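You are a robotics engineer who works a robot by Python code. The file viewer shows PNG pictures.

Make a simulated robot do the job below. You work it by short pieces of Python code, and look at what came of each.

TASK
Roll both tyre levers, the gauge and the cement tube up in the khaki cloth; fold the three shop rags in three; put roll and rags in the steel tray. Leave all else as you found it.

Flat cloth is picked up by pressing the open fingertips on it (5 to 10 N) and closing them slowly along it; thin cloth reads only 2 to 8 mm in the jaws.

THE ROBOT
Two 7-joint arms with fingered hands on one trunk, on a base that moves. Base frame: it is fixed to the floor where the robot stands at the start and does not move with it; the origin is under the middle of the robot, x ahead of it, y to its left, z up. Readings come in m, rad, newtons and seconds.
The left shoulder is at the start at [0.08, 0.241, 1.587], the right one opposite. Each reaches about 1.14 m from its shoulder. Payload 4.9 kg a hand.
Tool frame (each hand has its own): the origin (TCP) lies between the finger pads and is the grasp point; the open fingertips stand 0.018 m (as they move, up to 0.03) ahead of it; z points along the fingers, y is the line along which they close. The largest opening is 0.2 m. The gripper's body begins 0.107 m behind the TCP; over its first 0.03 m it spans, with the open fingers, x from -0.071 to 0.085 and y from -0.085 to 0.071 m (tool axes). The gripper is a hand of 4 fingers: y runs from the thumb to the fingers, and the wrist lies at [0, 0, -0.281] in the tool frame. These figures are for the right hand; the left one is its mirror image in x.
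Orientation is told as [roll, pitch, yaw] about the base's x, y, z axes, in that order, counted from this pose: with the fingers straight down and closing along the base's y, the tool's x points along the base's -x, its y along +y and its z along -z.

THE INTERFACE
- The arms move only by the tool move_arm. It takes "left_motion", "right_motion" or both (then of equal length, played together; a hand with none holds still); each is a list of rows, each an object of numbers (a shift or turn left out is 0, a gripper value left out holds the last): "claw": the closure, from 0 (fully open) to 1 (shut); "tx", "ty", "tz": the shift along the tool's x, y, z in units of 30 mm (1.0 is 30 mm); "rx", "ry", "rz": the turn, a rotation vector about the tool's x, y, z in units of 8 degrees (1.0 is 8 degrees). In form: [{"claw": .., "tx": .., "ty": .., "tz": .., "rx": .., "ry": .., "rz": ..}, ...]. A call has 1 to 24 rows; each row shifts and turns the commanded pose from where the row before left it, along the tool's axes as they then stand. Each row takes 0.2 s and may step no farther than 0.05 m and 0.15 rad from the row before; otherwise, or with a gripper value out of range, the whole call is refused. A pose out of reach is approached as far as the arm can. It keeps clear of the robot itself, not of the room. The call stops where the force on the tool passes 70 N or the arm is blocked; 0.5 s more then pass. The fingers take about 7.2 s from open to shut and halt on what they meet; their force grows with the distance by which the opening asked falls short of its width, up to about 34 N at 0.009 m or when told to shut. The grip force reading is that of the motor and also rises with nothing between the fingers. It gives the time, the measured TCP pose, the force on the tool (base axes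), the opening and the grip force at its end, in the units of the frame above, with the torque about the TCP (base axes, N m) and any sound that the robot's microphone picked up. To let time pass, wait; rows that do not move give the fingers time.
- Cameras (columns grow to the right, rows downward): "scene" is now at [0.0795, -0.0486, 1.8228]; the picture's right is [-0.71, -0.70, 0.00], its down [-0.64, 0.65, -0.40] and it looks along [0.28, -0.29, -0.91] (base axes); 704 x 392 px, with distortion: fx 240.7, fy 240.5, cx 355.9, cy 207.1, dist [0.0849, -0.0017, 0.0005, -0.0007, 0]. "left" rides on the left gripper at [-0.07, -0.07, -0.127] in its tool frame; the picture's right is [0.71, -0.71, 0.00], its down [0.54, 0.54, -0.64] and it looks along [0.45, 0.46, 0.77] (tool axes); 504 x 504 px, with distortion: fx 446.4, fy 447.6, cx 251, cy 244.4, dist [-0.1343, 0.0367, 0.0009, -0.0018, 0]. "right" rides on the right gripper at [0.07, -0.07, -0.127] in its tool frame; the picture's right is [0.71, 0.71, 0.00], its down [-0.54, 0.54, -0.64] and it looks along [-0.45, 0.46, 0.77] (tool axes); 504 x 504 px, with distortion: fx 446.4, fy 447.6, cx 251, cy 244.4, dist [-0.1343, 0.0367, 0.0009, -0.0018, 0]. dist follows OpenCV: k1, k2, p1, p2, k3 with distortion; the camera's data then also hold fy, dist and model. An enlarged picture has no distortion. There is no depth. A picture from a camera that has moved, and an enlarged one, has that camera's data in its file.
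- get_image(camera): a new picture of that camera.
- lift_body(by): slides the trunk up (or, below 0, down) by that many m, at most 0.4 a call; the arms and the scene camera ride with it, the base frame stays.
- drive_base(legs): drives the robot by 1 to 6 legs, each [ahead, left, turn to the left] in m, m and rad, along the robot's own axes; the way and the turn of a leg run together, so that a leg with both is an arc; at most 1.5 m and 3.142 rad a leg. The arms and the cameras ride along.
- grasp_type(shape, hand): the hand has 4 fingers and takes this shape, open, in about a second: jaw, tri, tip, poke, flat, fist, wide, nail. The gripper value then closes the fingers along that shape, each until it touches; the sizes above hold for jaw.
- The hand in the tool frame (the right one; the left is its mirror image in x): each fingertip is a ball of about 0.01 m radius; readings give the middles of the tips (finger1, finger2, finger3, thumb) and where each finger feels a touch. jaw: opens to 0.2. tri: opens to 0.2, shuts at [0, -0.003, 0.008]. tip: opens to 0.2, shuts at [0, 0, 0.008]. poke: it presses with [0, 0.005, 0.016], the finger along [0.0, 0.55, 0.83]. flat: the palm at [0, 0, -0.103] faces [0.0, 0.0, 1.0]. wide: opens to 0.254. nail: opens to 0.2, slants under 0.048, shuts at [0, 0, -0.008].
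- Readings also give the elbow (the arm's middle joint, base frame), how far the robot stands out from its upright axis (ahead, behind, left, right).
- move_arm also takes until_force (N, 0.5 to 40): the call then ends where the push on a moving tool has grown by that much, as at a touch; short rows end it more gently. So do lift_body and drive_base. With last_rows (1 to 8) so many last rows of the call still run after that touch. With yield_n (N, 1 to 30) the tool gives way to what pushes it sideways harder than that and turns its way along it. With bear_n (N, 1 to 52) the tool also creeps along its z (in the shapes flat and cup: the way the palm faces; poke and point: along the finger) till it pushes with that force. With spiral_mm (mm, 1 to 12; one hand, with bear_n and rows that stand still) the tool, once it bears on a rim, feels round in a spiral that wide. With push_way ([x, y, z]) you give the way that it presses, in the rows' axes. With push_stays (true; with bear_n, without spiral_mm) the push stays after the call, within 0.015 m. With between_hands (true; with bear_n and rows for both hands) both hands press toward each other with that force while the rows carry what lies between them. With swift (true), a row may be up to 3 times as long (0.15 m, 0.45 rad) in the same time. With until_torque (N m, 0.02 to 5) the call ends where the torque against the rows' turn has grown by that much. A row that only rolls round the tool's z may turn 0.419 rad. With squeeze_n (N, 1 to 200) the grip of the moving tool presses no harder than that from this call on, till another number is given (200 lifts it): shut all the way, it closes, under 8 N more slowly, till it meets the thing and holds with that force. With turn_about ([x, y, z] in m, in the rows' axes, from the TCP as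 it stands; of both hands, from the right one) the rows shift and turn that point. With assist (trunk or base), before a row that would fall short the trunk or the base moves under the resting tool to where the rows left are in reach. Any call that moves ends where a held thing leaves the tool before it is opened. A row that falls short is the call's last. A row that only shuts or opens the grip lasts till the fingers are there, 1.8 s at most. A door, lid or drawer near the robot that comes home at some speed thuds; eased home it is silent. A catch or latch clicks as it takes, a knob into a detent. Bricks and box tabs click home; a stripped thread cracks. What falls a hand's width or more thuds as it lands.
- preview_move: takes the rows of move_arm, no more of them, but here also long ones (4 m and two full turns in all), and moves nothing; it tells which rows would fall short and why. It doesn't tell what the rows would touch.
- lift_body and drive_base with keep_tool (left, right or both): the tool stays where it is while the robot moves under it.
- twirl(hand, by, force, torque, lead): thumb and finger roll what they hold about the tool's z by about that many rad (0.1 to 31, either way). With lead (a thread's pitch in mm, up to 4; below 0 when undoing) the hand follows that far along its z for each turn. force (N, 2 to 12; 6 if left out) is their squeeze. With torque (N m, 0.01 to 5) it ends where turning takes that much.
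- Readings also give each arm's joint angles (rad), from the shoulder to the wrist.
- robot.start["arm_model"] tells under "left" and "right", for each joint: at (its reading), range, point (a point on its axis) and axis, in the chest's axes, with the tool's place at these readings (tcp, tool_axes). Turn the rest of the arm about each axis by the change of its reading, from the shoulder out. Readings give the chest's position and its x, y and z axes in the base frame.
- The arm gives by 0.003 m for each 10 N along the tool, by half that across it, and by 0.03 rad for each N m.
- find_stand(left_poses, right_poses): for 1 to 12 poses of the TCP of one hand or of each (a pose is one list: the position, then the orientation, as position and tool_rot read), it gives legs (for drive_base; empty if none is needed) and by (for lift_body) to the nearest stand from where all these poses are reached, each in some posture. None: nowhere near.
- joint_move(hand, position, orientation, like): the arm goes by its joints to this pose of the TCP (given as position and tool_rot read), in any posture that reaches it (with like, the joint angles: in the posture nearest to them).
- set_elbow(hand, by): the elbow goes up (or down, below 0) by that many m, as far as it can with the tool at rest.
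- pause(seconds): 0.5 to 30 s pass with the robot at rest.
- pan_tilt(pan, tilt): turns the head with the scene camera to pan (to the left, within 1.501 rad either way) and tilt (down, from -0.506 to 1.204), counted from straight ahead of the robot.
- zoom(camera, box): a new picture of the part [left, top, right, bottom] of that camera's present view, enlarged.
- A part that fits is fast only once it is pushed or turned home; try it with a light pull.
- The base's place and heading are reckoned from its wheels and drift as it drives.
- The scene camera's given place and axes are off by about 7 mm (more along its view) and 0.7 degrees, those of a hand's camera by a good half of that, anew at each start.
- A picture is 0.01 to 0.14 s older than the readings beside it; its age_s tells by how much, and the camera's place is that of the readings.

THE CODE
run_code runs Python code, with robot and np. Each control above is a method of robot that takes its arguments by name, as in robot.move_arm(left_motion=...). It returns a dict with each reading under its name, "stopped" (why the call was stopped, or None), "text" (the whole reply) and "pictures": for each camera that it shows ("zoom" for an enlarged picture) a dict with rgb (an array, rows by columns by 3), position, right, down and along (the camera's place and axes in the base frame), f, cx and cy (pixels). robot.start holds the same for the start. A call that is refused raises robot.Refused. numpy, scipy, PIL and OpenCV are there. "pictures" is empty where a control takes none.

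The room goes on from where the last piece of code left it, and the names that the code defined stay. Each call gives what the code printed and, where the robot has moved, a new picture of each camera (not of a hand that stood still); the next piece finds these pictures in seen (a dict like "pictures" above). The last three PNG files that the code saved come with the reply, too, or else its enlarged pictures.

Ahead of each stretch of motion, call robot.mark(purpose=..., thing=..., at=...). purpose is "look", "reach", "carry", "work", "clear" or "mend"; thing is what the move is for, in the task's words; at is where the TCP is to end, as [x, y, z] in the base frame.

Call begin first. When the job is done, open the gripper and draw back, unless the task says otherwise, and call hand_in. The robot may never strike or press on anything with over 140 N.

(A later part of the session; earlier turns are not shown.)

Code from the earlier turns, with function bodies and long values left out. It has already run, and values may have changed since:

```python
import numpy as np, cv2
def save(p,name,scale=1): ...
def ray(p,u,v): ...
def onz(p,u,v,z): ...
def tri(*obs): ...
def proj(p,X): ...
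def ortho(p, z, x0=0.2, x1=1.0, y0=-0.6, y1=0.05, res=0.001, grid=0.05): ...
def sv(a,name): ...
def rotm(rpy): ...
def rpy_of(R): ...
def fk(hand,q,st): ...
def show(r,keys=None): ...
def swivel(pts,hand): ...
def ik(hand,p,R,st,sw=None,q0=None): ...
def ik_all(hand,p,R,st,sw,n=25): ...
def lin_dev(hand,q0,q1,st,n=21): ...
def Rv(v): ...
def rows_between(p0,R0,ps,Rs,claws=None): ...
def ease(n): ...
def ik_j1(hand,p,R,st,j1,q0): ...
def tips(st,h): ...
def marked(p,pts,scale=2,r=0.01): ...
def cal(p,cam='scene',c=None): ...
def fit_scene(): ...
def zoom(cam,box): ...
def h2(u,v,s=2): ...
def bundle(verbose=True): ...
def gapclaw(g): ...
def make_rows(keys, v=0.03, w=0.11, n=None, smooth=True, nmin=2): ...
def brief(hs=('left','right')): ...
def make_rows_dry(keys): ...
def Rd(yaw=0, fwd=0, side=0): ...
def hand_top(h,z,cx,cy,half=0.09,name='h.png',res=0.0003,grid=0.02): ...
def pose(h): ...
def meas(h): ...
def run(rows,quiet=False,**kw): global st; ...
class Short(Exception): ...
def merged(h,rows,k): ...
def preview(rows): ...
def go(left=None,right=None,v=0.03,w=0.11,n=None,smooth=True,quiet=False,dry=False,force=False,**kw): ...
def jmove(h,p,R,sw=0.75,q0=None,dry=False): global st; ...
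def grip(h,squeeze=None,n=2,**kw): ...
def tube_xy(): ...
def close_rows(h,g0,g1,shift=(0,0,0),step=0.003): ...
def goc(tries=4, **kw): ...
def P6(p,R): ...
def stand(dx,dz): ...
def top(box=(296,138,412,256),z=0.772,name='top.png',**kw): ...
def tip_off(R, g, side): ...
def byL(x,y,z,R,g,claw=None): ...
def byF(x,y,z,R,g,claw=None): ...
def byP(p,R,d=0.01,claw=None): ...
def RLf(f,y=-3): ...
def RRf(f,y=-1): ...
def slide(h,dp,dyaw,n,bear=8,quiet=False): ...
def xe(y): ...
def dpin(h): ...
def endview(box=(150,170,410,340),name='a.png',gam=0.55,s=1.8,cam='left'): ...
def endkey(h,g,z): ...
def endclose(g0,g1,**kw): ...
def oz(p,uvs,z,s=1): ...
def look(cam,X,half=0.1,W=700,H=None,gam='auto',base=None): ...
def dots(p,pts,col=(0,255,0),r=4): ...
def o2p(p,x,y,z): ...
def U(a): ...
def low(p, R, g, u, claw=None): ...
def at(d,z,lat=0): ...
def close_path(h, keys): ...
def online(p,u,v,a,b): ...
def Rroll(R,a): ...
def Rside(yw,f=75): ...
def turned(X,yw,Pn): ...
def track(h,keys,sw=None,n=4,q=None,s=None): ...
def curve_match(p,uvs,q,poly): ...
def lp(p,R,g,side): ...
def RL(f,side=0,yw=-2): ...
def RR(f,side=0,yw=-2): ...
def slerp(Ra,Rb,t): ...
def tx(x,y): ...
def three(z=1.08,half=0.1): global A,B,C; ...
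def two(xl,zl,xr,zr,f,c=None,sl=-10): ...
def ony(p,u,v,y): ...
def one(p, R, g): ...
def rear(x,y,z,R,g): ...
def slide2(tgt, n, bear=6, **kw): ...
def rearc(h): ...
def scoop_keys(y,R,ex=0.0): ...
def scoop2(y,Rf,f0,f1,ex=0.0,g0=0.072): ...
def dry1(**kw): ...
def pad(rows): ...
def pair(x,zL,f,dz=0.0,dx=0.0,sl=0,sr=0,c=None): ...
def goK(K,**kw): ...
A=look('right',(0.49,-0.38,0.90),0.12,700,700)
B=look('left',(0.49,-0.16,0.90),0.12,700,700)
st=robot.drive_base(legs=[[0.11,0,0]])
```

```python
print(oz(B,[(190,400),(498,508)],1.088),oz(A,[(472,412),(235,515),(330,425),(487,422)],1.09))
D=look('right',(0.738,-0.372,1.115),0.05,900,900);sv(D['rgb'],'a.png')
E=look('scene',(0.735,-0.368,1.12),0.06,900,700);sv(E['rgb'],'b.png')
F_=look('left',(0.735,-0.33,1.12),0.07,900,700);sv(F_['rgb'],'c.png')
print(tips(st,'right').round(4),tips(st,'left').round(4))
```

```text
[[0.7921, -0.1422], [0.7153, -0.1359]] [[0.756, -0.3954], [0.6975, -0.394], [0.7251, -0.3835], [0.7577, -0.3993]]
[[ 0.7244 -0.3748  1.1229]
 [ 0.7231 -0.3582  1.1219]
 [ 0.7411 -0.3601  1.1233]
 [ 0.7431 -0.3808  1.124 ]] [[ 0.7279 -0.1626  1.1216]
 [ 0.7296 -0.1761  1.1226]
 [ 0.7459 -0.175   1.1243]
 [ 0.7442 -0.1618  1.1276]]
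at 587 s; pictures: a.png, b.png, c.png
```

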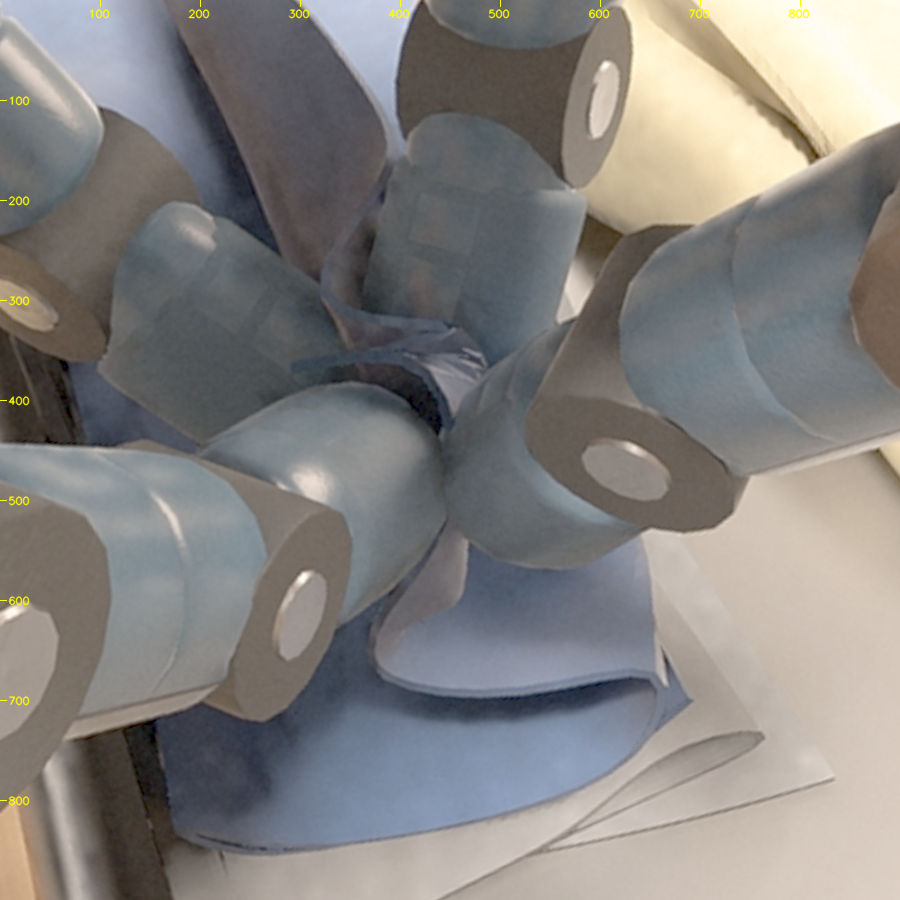

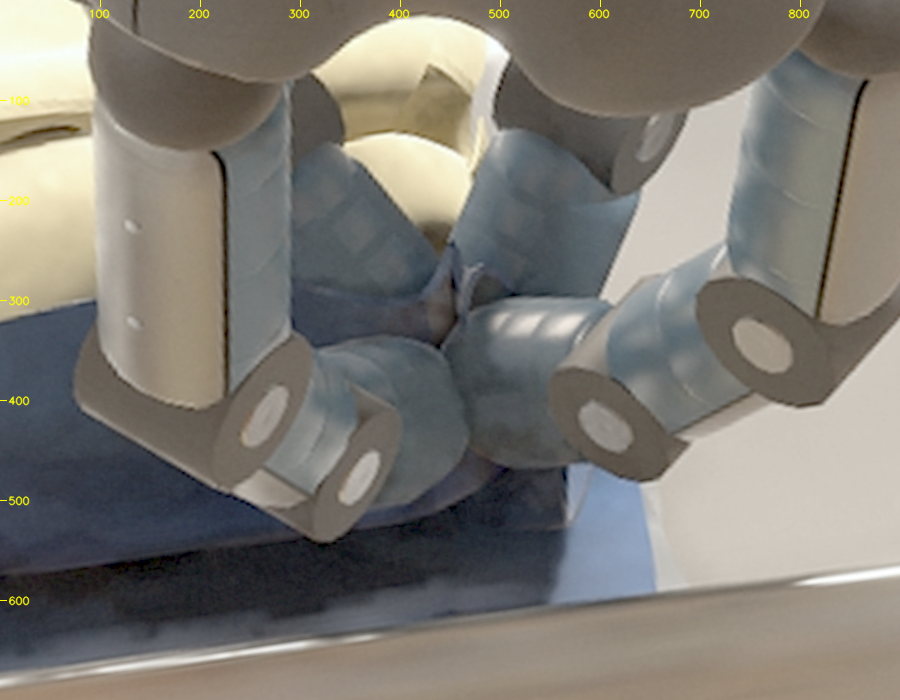

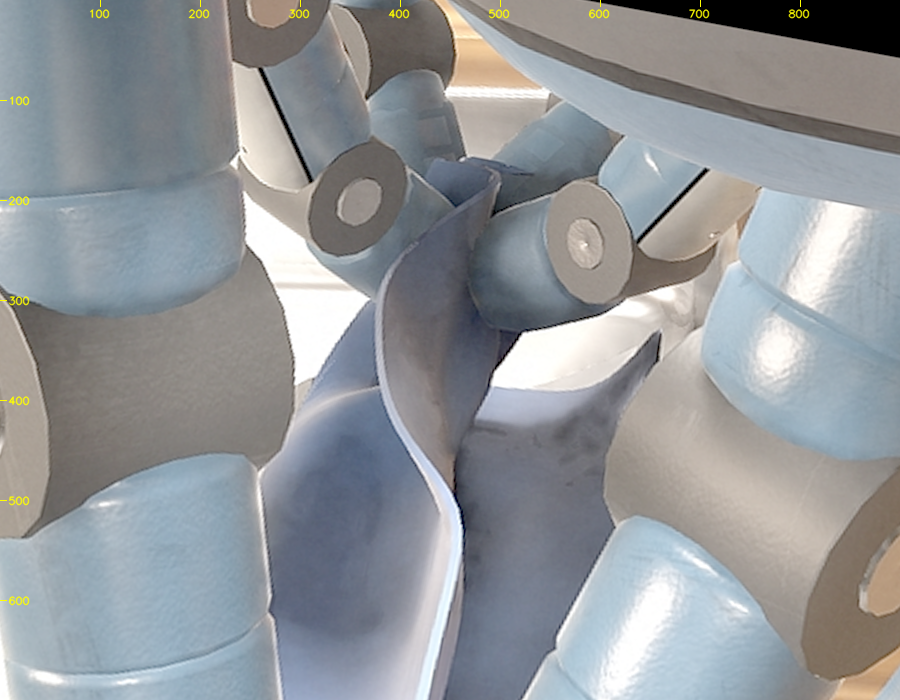

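```python
pl=hand_top('left',1.09,0.75,-0.24,0.14,'a.png',res=0.00035)
pr=hand_top('right',1.09,0.75,-0.30,0.14,'b.png',res=0.00035)
```

```text
at 587 s; pictures: a.png, b.png
```

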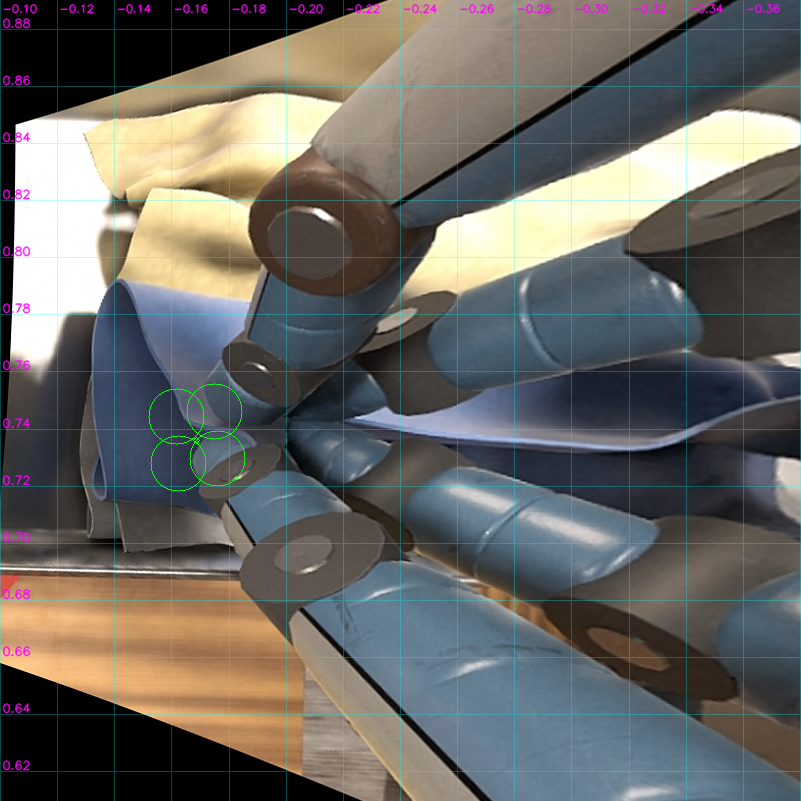

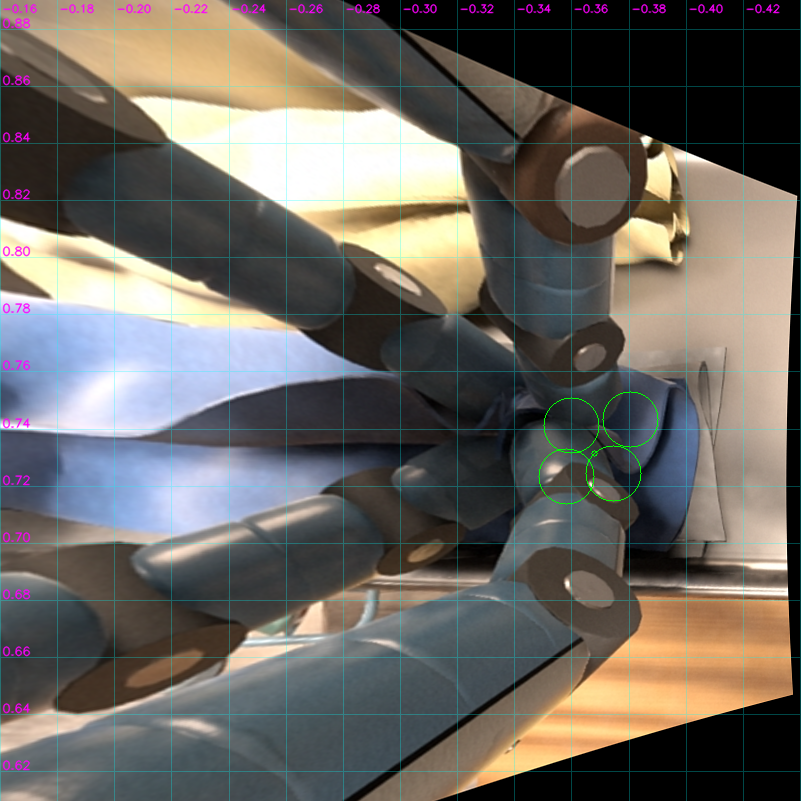

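```python
robot.mark(purpose="work",thing="blue shop rag",at=[0.79,-0.268,1.15])
goK([pair(0.76,1.138,11,dx=0.012,dz=-0.004),pair(0.779,1.147,13,dx=0.028,dz=-0.003),pair(0.779,1.143,12,dx=0.029,dz=0.008)],v=0.008,w=0.06)
three()
```

```text
left p [0.7786, -0.1693, 1.1559] rot [-0.154, 0.15, 2.309] F [-1.6, 0.5, -2.0] gap 0.0 gf 10.1 q [ 0.35  1.48 -1.67  1.3   1.32 -1.32 -1.42]
right p [0.8047, -0.3683, 1.1394] rot [-0.148, -0.147, 0.761] F [0.4, 1.9, 2.2] gap 0.0178 gf 10.7 q [ 0.49  1.31 -1.46  1.26  1.13 -1.44 -1.54]
t 590.4 stopped None ["left joints allow a turn about the tool's z of: [1.571, -5.585]", "right joints allow a turn about the tool's z of: [5.585, -1.396]", 'stops so far: 1']
at 591 s; pictures: scene, right, left, a.png, b.png, c.png
```

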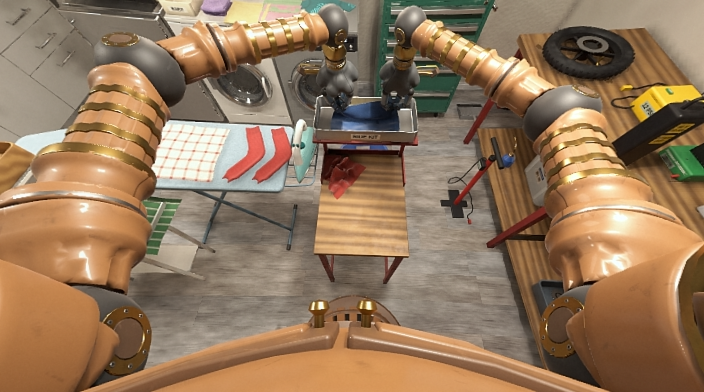

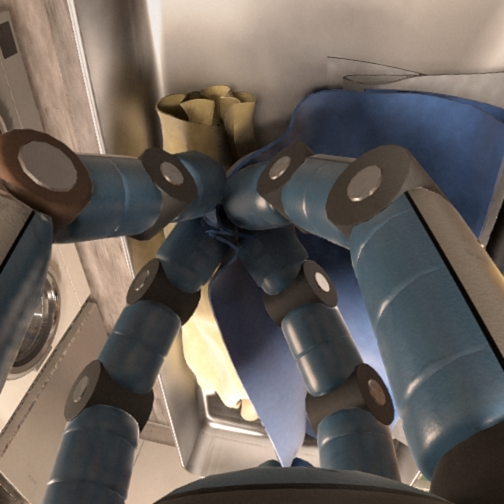

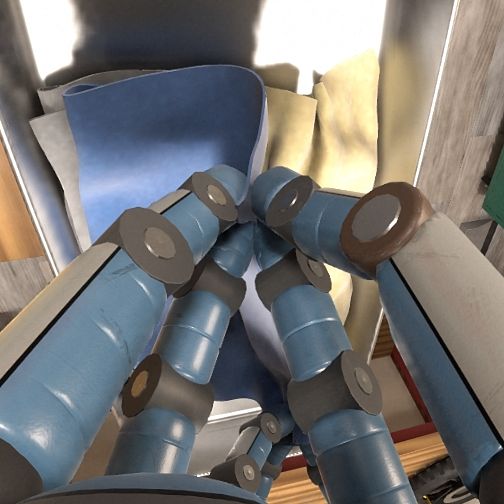

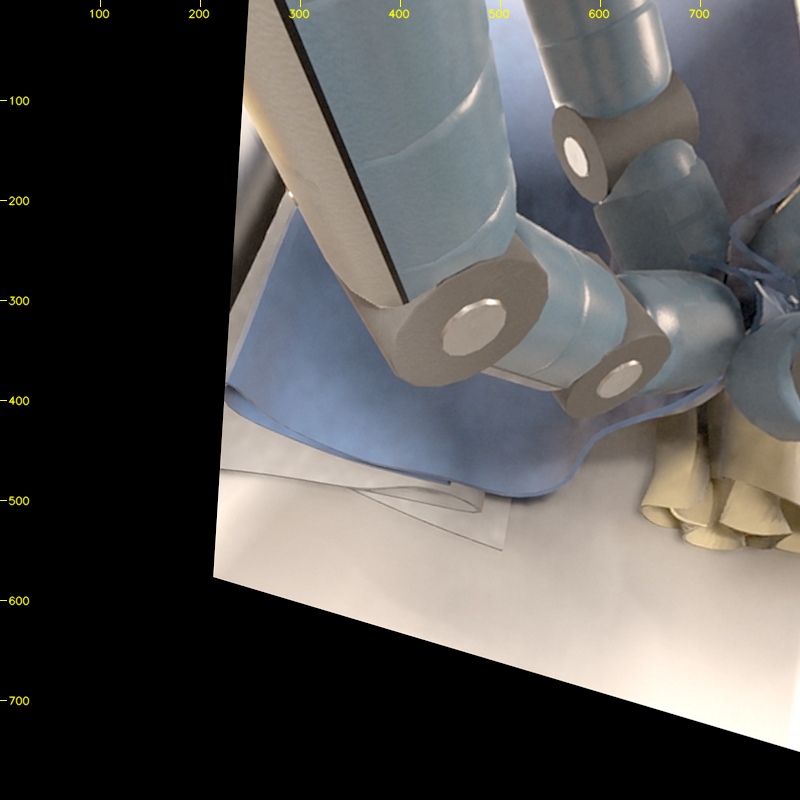

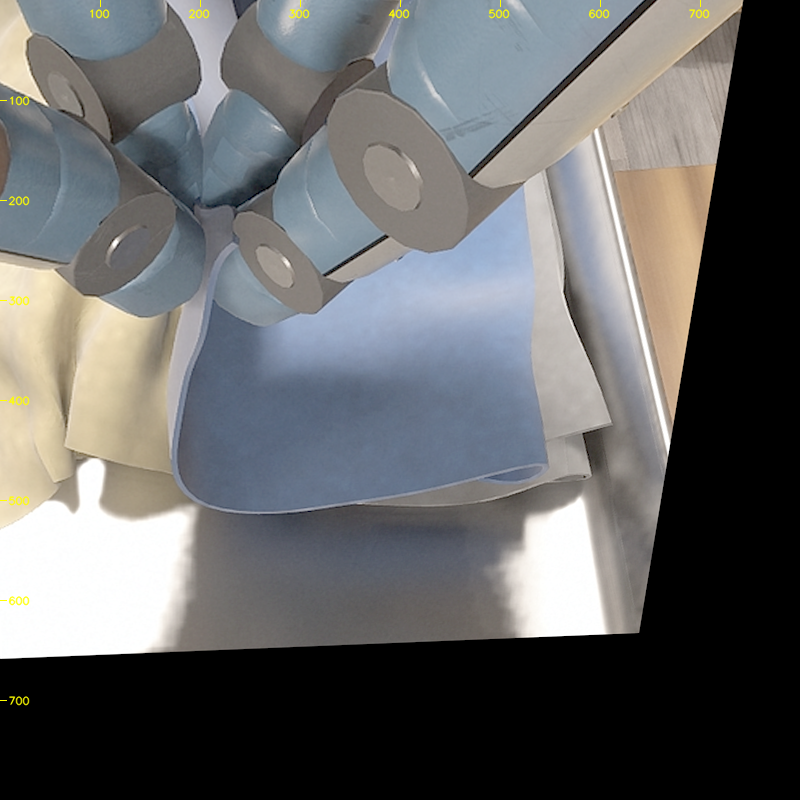

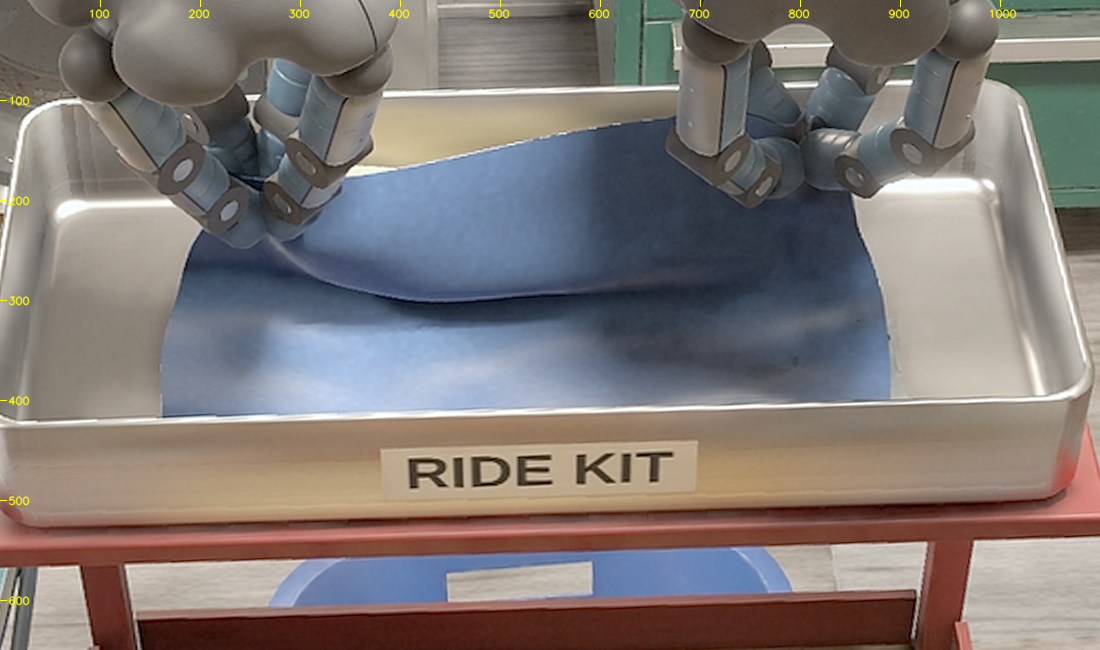

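```python
robot.mark(purpose="work",thing="blue shop rag",at=[0.727,-0.268,1.13])
goK([pair(0.762,1.131,11,dx=0.014,dz=0.011),pair(0.727,1.121,8,dx=0.005,dz=0.002)],v=0.007,w=0.06)
three()
print(oz(B,[(190,400),(498,508)],1.088))
```

```text
left p [0.7278, -0.1687, 1.1341] rot [-0.101, 0.1, 2.316] F [-1.1, 0.1, -2.8] gap 0.0 gf 9.5 q [ 0.4   1.45 -1.69  1.4   1.35 -1.35 -1.35]
right p [0.7291, -0.3679, 1.1238] rot [-0.098, -0.099, 0.754] F [1.2, 1.5, 0.7] gap 0.0178 gf 10.0 q [ 0.59  1.26 -1.5   1.48  1.14 -1.52 -1.44]
t 593.6 stopped None ["left joints allow a turn about the tool's z of: [1.571, -5.76]", "right joints allow a turn about the tool's z of: [5.76, -1.571]", 'stops so far: 1']
[[0.7906, -0.1388], [0.7137, -0.1379]]
at 594 s; pictures: scene, right, left, a.png, b.png, c.png
```

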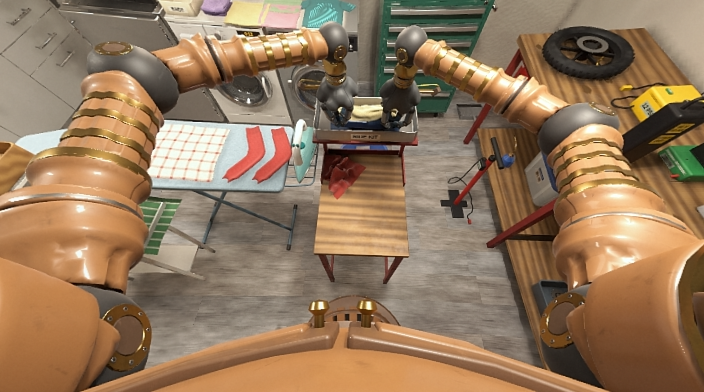

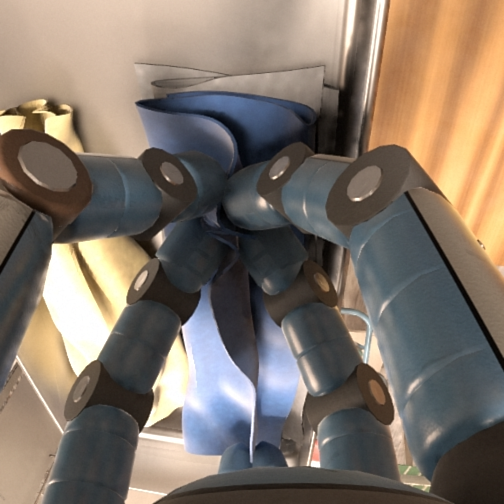

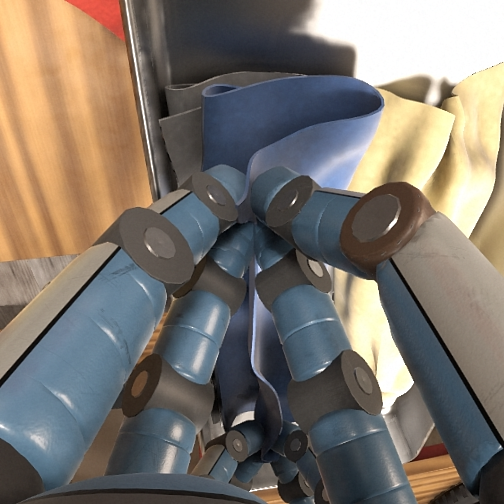

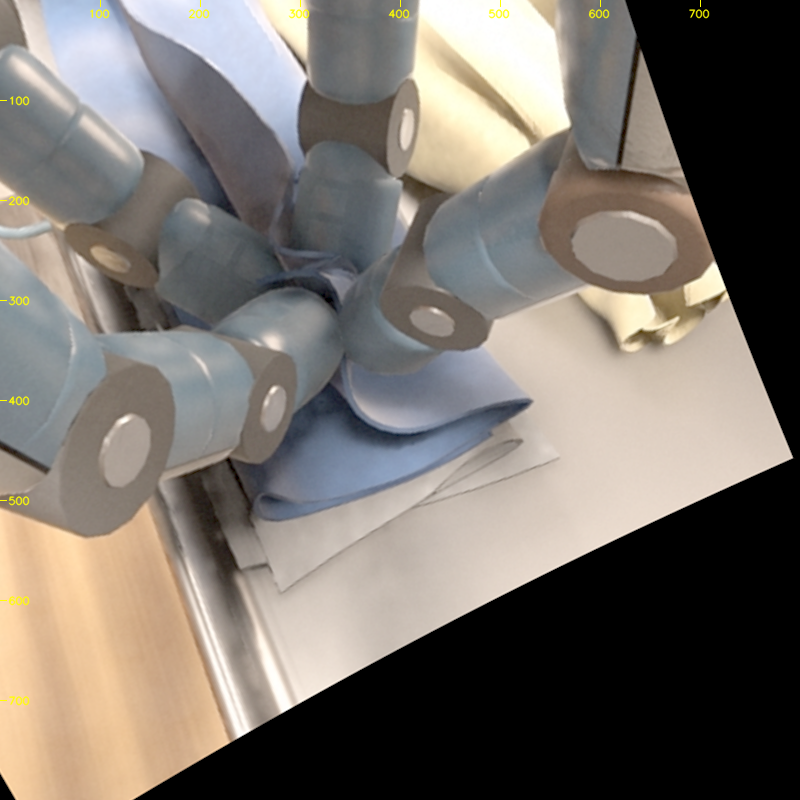

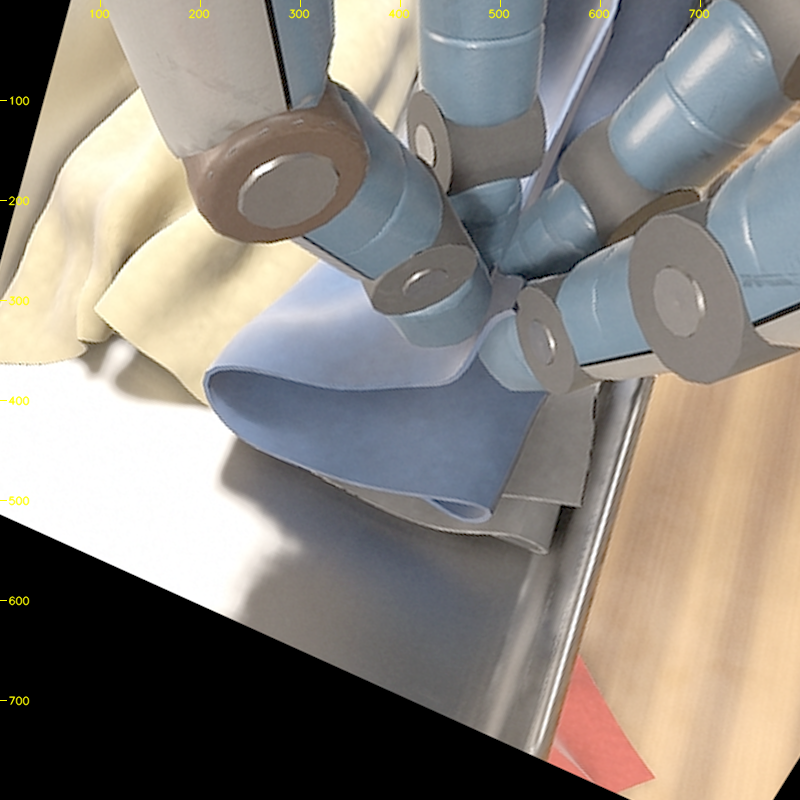

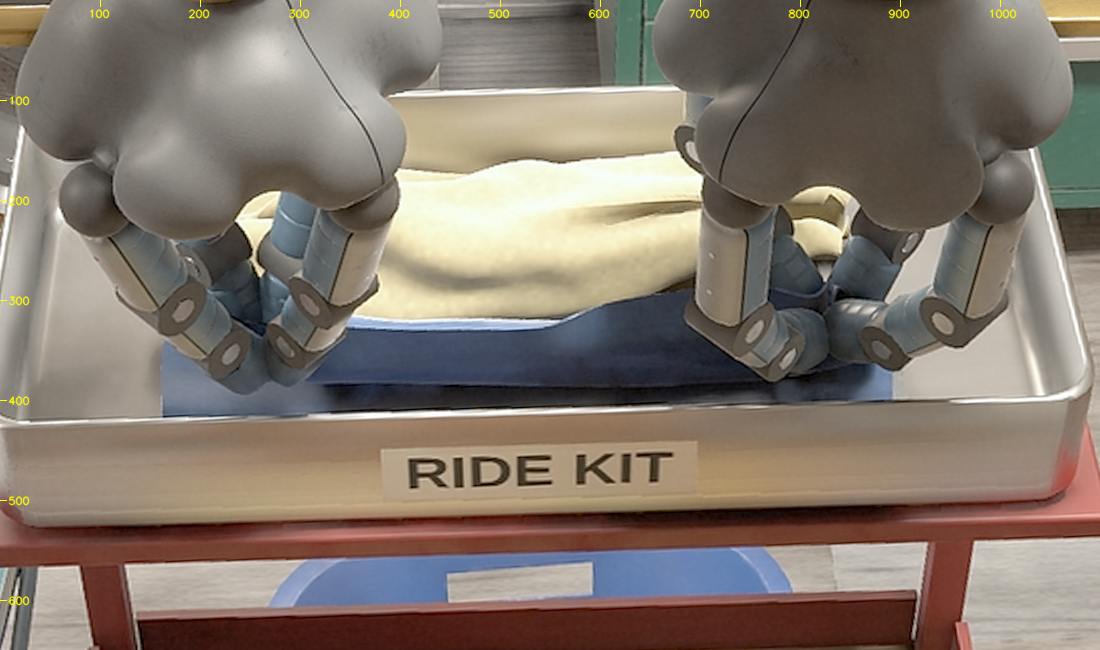

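```python
robot.mark(purpose="clear",thing="blue shop rag",at=[0.724,-0.268,1.135])
c=gapclaw(0.034)
dl=0.0105;dr=0.0075
k=pair(0.724,1.127,6,dx=0.003,c=c)
run(pad({'left':close_path('left',[k[0]]),'right':close_path('right',[k[1]])}))
three()
print(tips(st,'right').round(4),tips(st,'left').round(4))
```

```text
left p [0.7248, -0.1685, 1.1388] rot [-0.072, 0.071, 2.32] F [-1.9, 0.1, -2.9] gap 0.0334 gf 0.0 q [ 0.39  1.45 -1.68  1.38  1.39 -1.39 -1.38]
right p [0.7242, -0.3683, 1.1337] rot [-0.079, -0.079, 0.752] F [0.3, 2.0, -1.1] gap 0.0338 gf 0.1 q [ 0.58  1.27 -1.48  1.48  1.18 -1.56 -1.44]
t 595.7 stopped None ["left joints allow a turn about the tool's z of: [1.571, -4.538]", "right joints allow a turn about the tool's z of: [4.887, -1.571]", 'stops so far: 1']
[[ 0.7048 -0.387   1.1238]
 [ 0.7065 -0.3485  1.1237]
 [ 0.7447 -0.3496  1.1277]
 [ 0.7425 -0.3872  1.1286]] [[ 0.7076 -0.1498  1.1291]
 [ 0.7064 -0.1867  1.1286]
 [ 0.7436 -0.1885  1.1322]
 [ 0.7454 -0.1497  1.1323]]
at 596 s; pictures: scene, right, left, a.png, b.png, c.png
```

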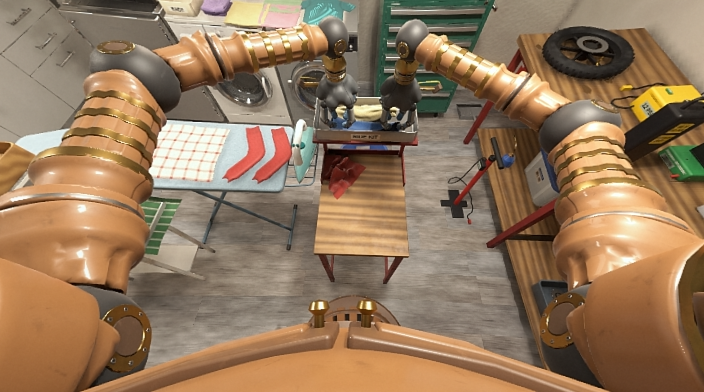

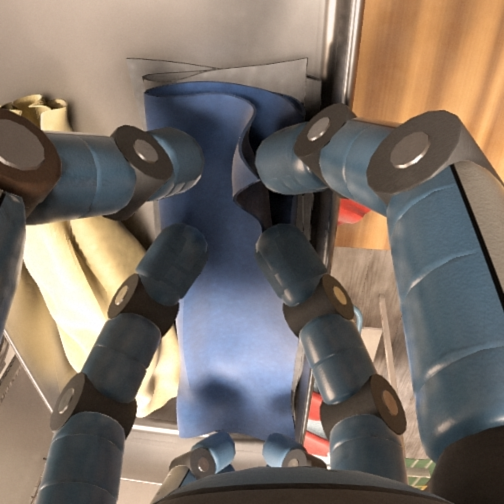

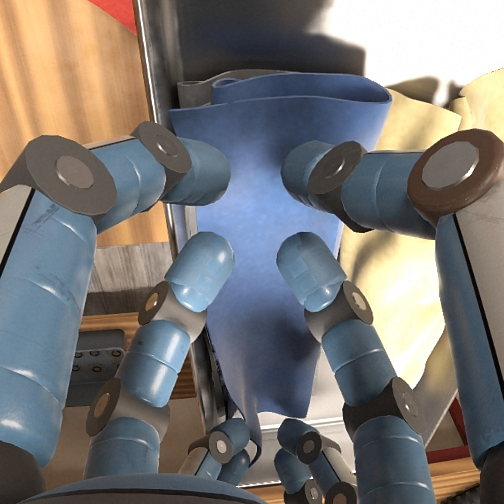

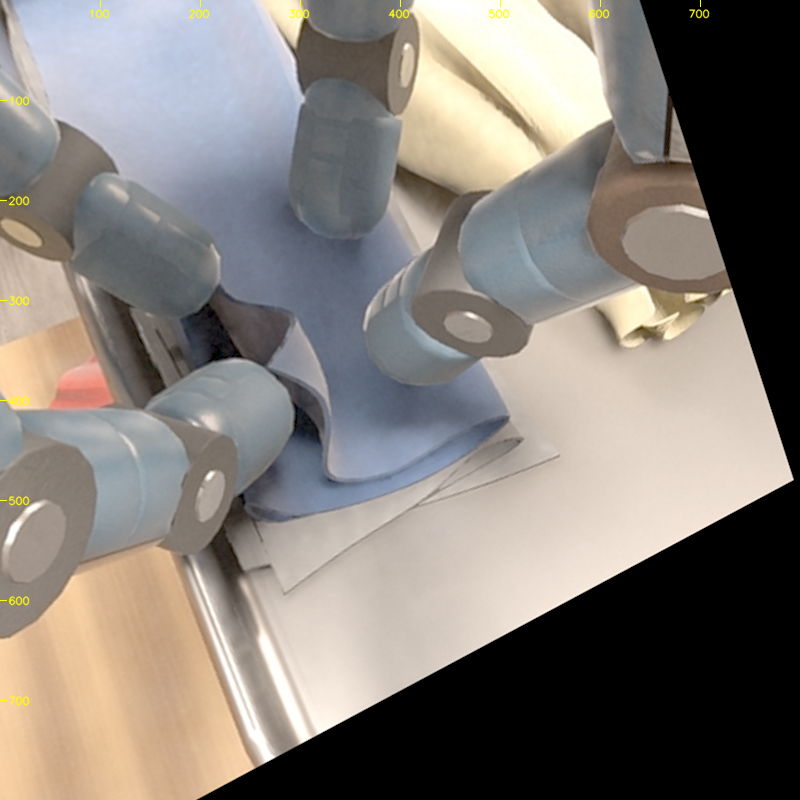

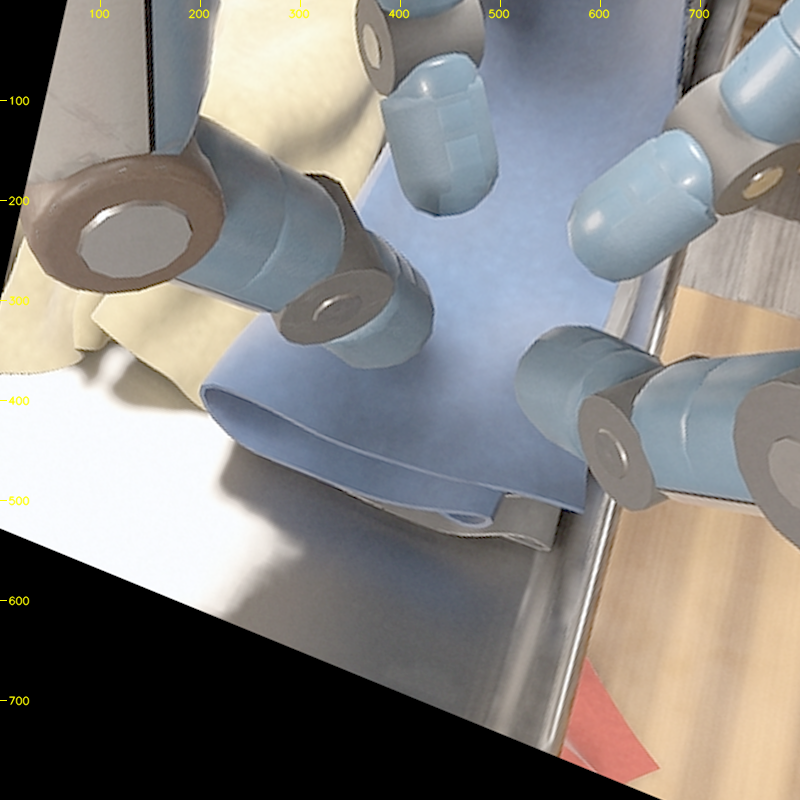

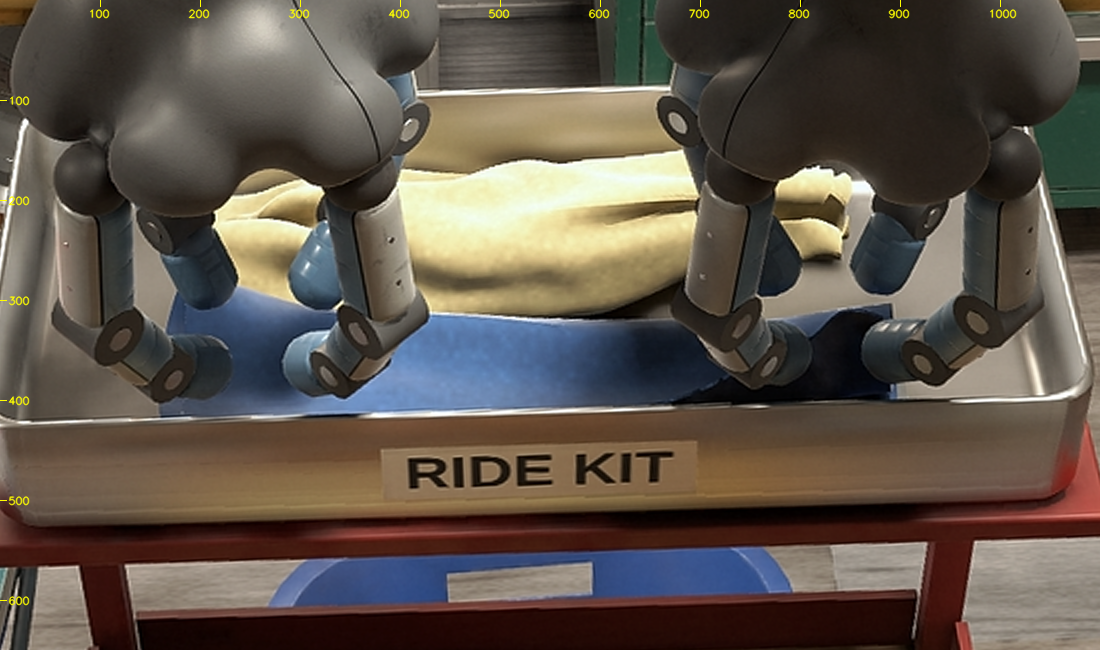

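```python
robot.mark(purpose="clear",thing="blue shop rag",at=[0.70,-0.268,1.19])
goK([pair(0.717,1.136,6,dx=0.0,c=c),pair(0.703,1.146,7,c=c),pair(0.69,1.18,10,c=c)],v=0.009,w=0.06)
three()
```

```text
left p [0.6904, -0.1688, 1.1909] rot [-0.124, 0.117, 2.314] F [-3.0, -0.6, -2.2] gap 0.0336 gf 0.1 q [ 0.46  1.53 -1.66  1.6   1.36 -1.4  -1.24]
right p [0.6861, -0.3681, 1.1867] rot [-0.12, -0.124, 0.756] F [0.6, 1.3, -0.9] gap 0.0338 gf 0.0 q [ 0.66  1.31 -1.46  1.7   1.17 -1.61 -1.32]
t 598.0 stopped None ["left joints allow a turn about the tool's z of: [1.745, -4.538]", "right joints allow a turn about the tool's z of: [4.538, -1.745]", 'stops so far: 1']
at 598 s; pictures: scene, right, left, a.png, b.png, c.png
```

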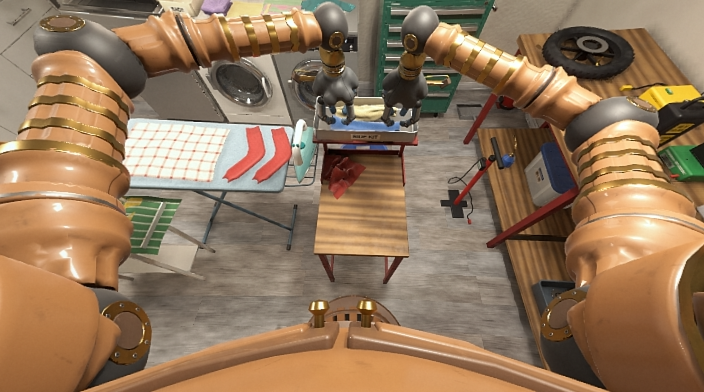

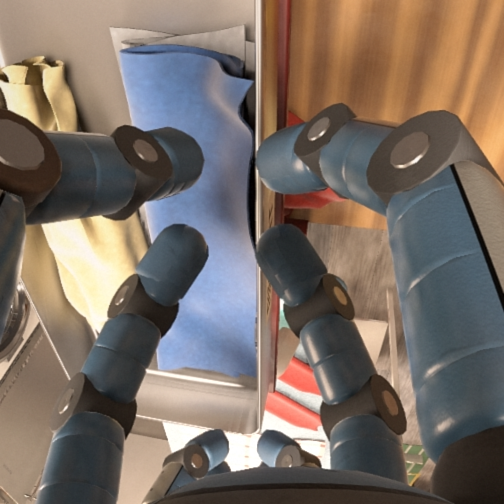

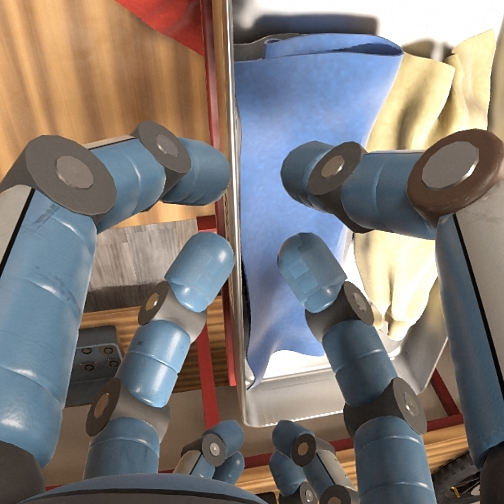

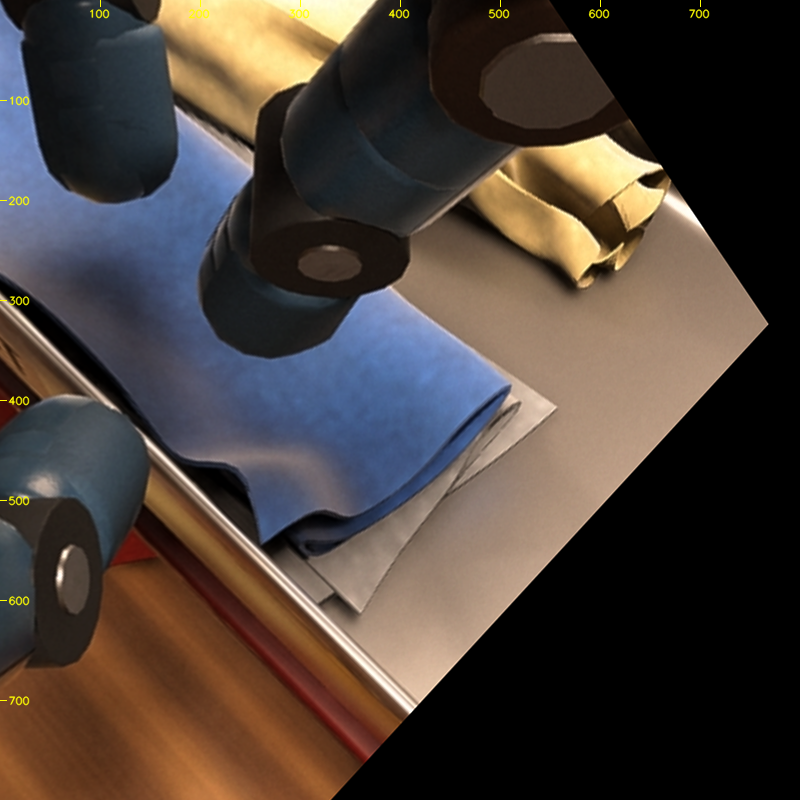

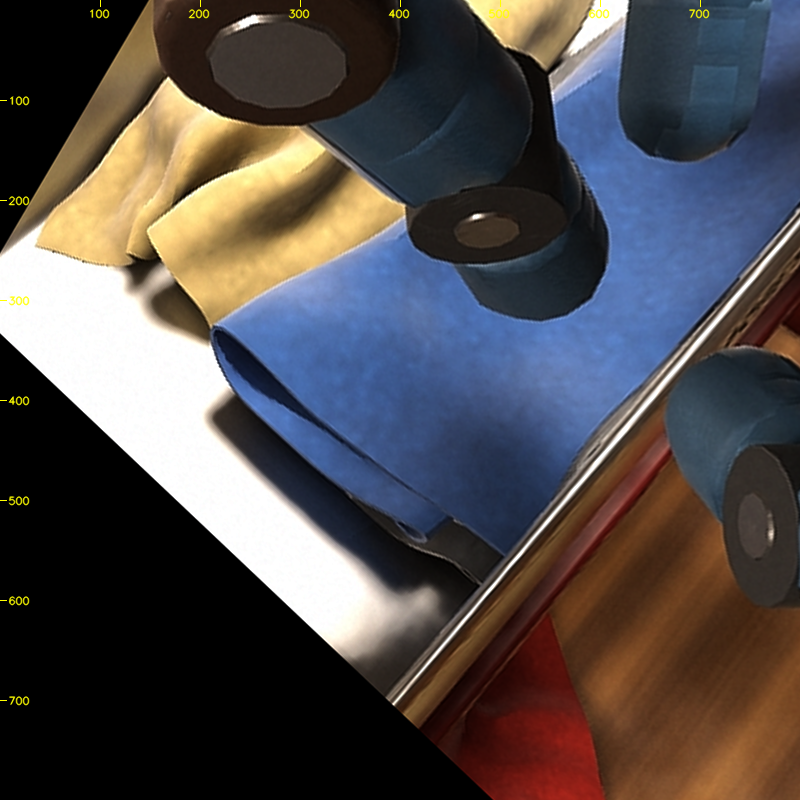

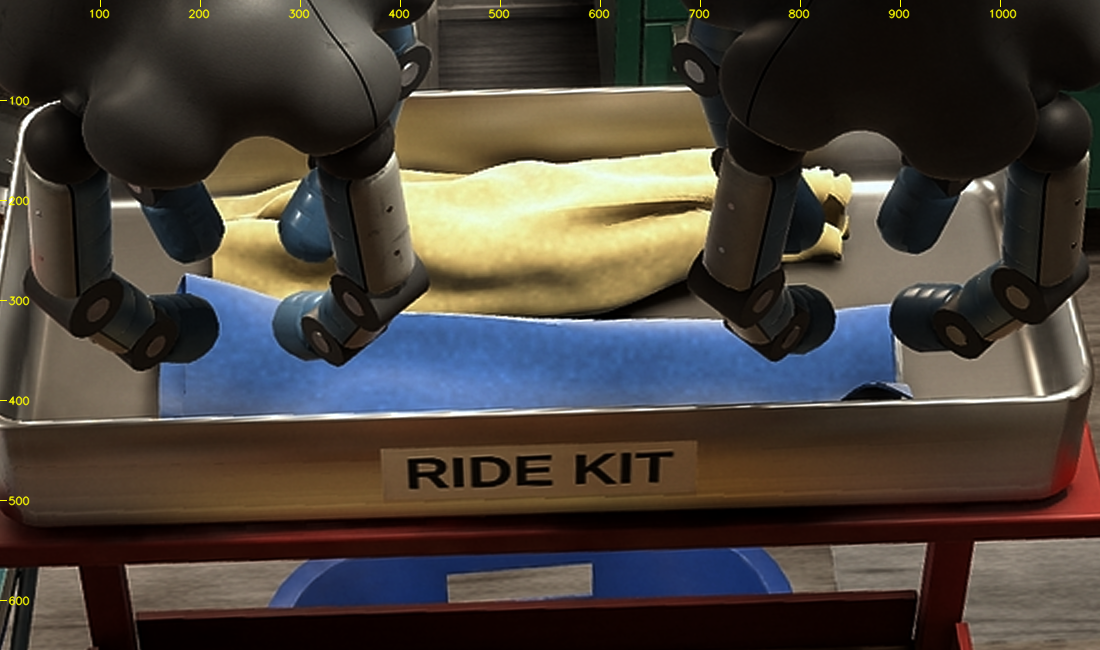

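```python
S=look('scene',(0.68,-0.19,0.775),0.17,1100,950);sv(S['rgb'],'a.png')
o=ortho(S,0.772,x0=0.5,x1=0.9,y0=-0.42,y1=0.0,res=0.00045,grid=0.05);sv(o,'b.png')
print(S['position'])
```

```text
[ 0.0339 -0.2258  1.7825]
at 598 s; pictures: a.png, b.png
```

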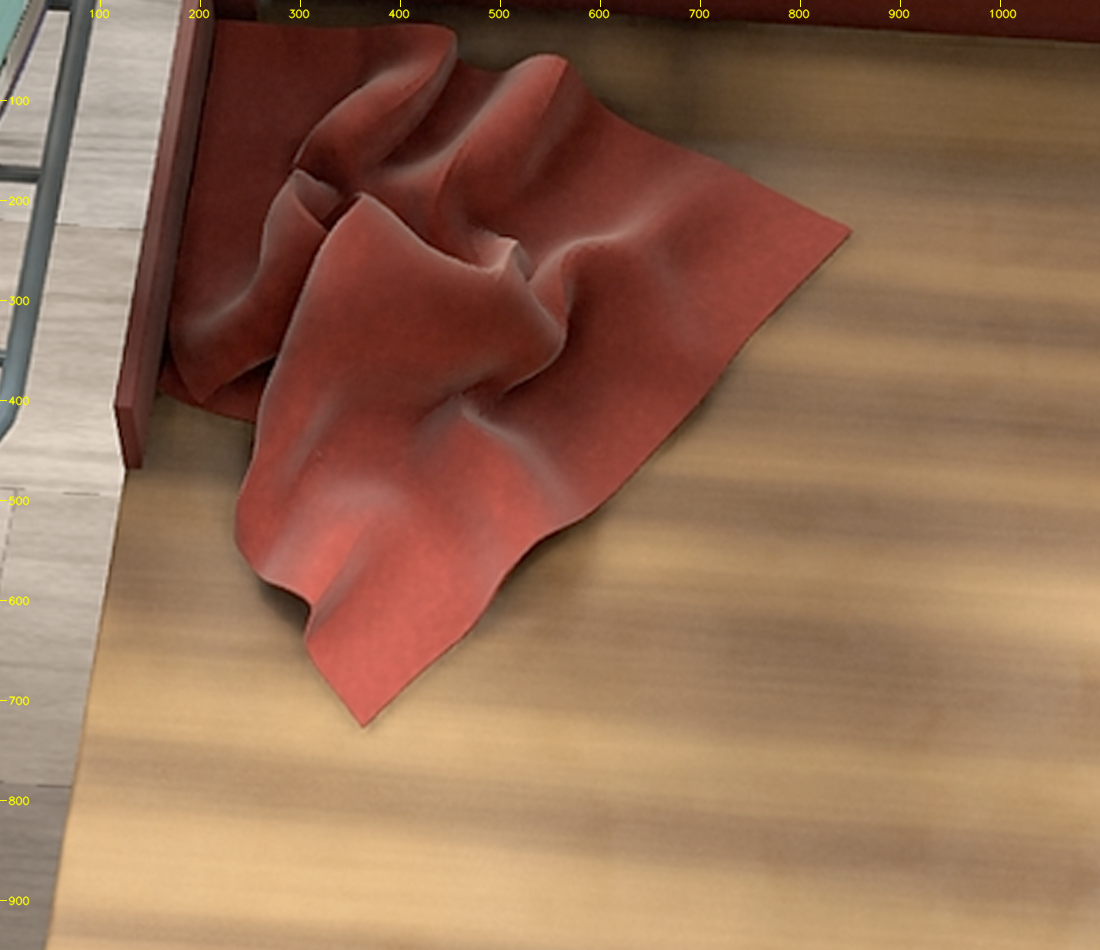

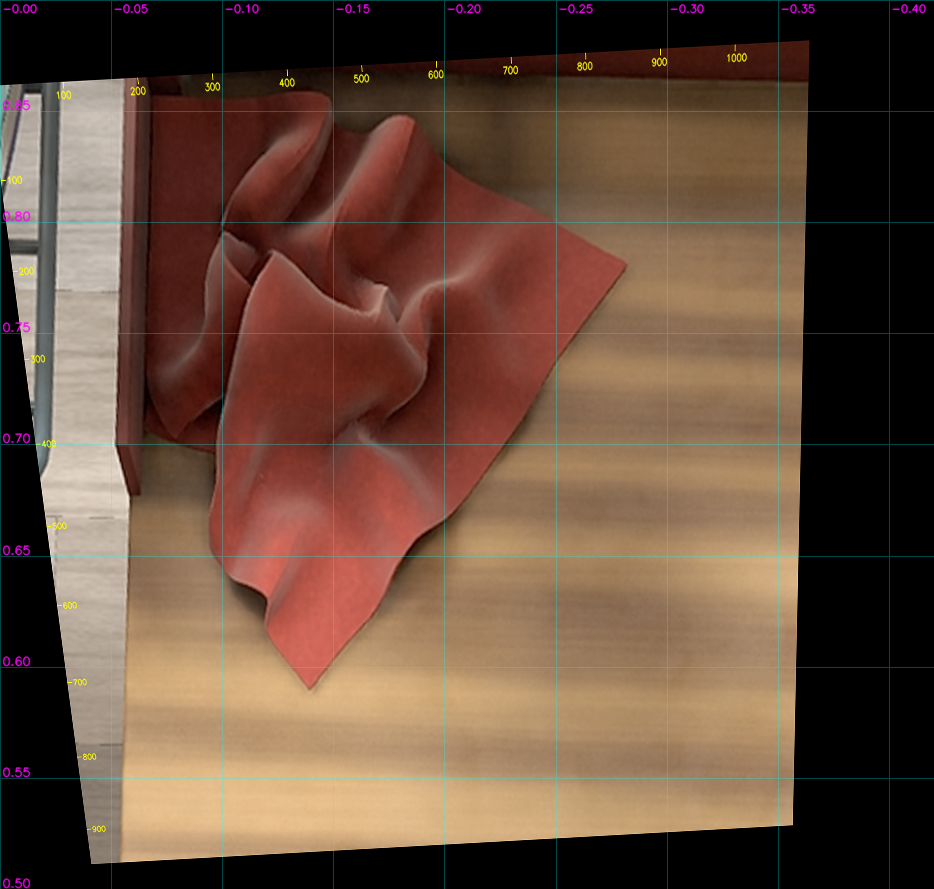

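```python
c=gapclaw(0.03)
Rr0=RR(43,0,33);c0=np.array([0.768,-0.243,0.782])
kr=rear(*c0,Rr0,0.03)
KR=[((0.61,-0.37,1.17),RR(16,0,2),c),((0.56,-0.36,1.05),RR(26,0,12),c),((0.59,-0.33,0.93),RR(40,0,26),c),(kr[0]-Rr0[:,2]*0.05+[0,0,0.008],Rr0,c)]
KL=[((0.61,-0.16,1.18),RL(14),c),((0.555,-0.14,1.08),RL(16),c),((0.54,-0.125,0.97),RL(16),c),((0.55,-0.12,0.89),RL(15),c)]
go(left=KL,right=KR,dry=True)
def arc_keys(c0,P,R0f,th,out,n=6,f0=43,f1=15,yw0=33):
    ks=[]
    for t in np.arange(1,n+1)/n:
        v=Rv([0,0,np.radians(th*t)])@np.r_[c0[:2]-P,0];v*=1+out*t/np.linalg.norm(v)
        ks.append(rear(P[0]+v[0],P[1]+v[1],c0[2],RR(f0+(f1-f0)*t**1.5,0,yw0+th*t),0.03))
    return ks
ks=arc_keys(c0,np.array([0.59,-0.139]),None,-53,0.012)
for k in [kr]+ks: print(k[0].round(3),(k[0]-k[1][:,2]*0.281).round(3))
dry1('right',KR+[kr]+ks) if False else None
```

```text
rows 20 every row is in reach
left fingertips at the last pose, as now bent (base frame): [[0.535, -0.101, 0.878], [0.533, -0.138, 0.878], [0.57, -0.14, 0.888], [0.571, -0.101, 0.888]]
right fingertips at the last pose, as now bent (base frame): [[0.75, -0.278, 0.825], [0.729, -0.246, 0.825], [0.752, -0.231, 0.851], [0.772, -0.263, 0.85]]
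[ 0.774 -0.239  0.8  ] [ 0.613 -0.343  1.005]
[ 0.759 -0.267  0.799] [ 0.59  -0.343  1.011]
[ 0.739 -0.293  0.799] [ 0.574 -0.338  1.022]
[ 0.716 -0.315  0.798] [ 0.564 -0.333  1.034]
[ 0.69  -0.335  0.797] [ 0.559 -0.329  1.046]
[ 0.661 -0.35   0.796] [ 0.559 -0.33   1.057]
[ 0.629 -0.361  0.794] [ 0.561 -0.336  1.066]
at 598 s; pictures: scene
```

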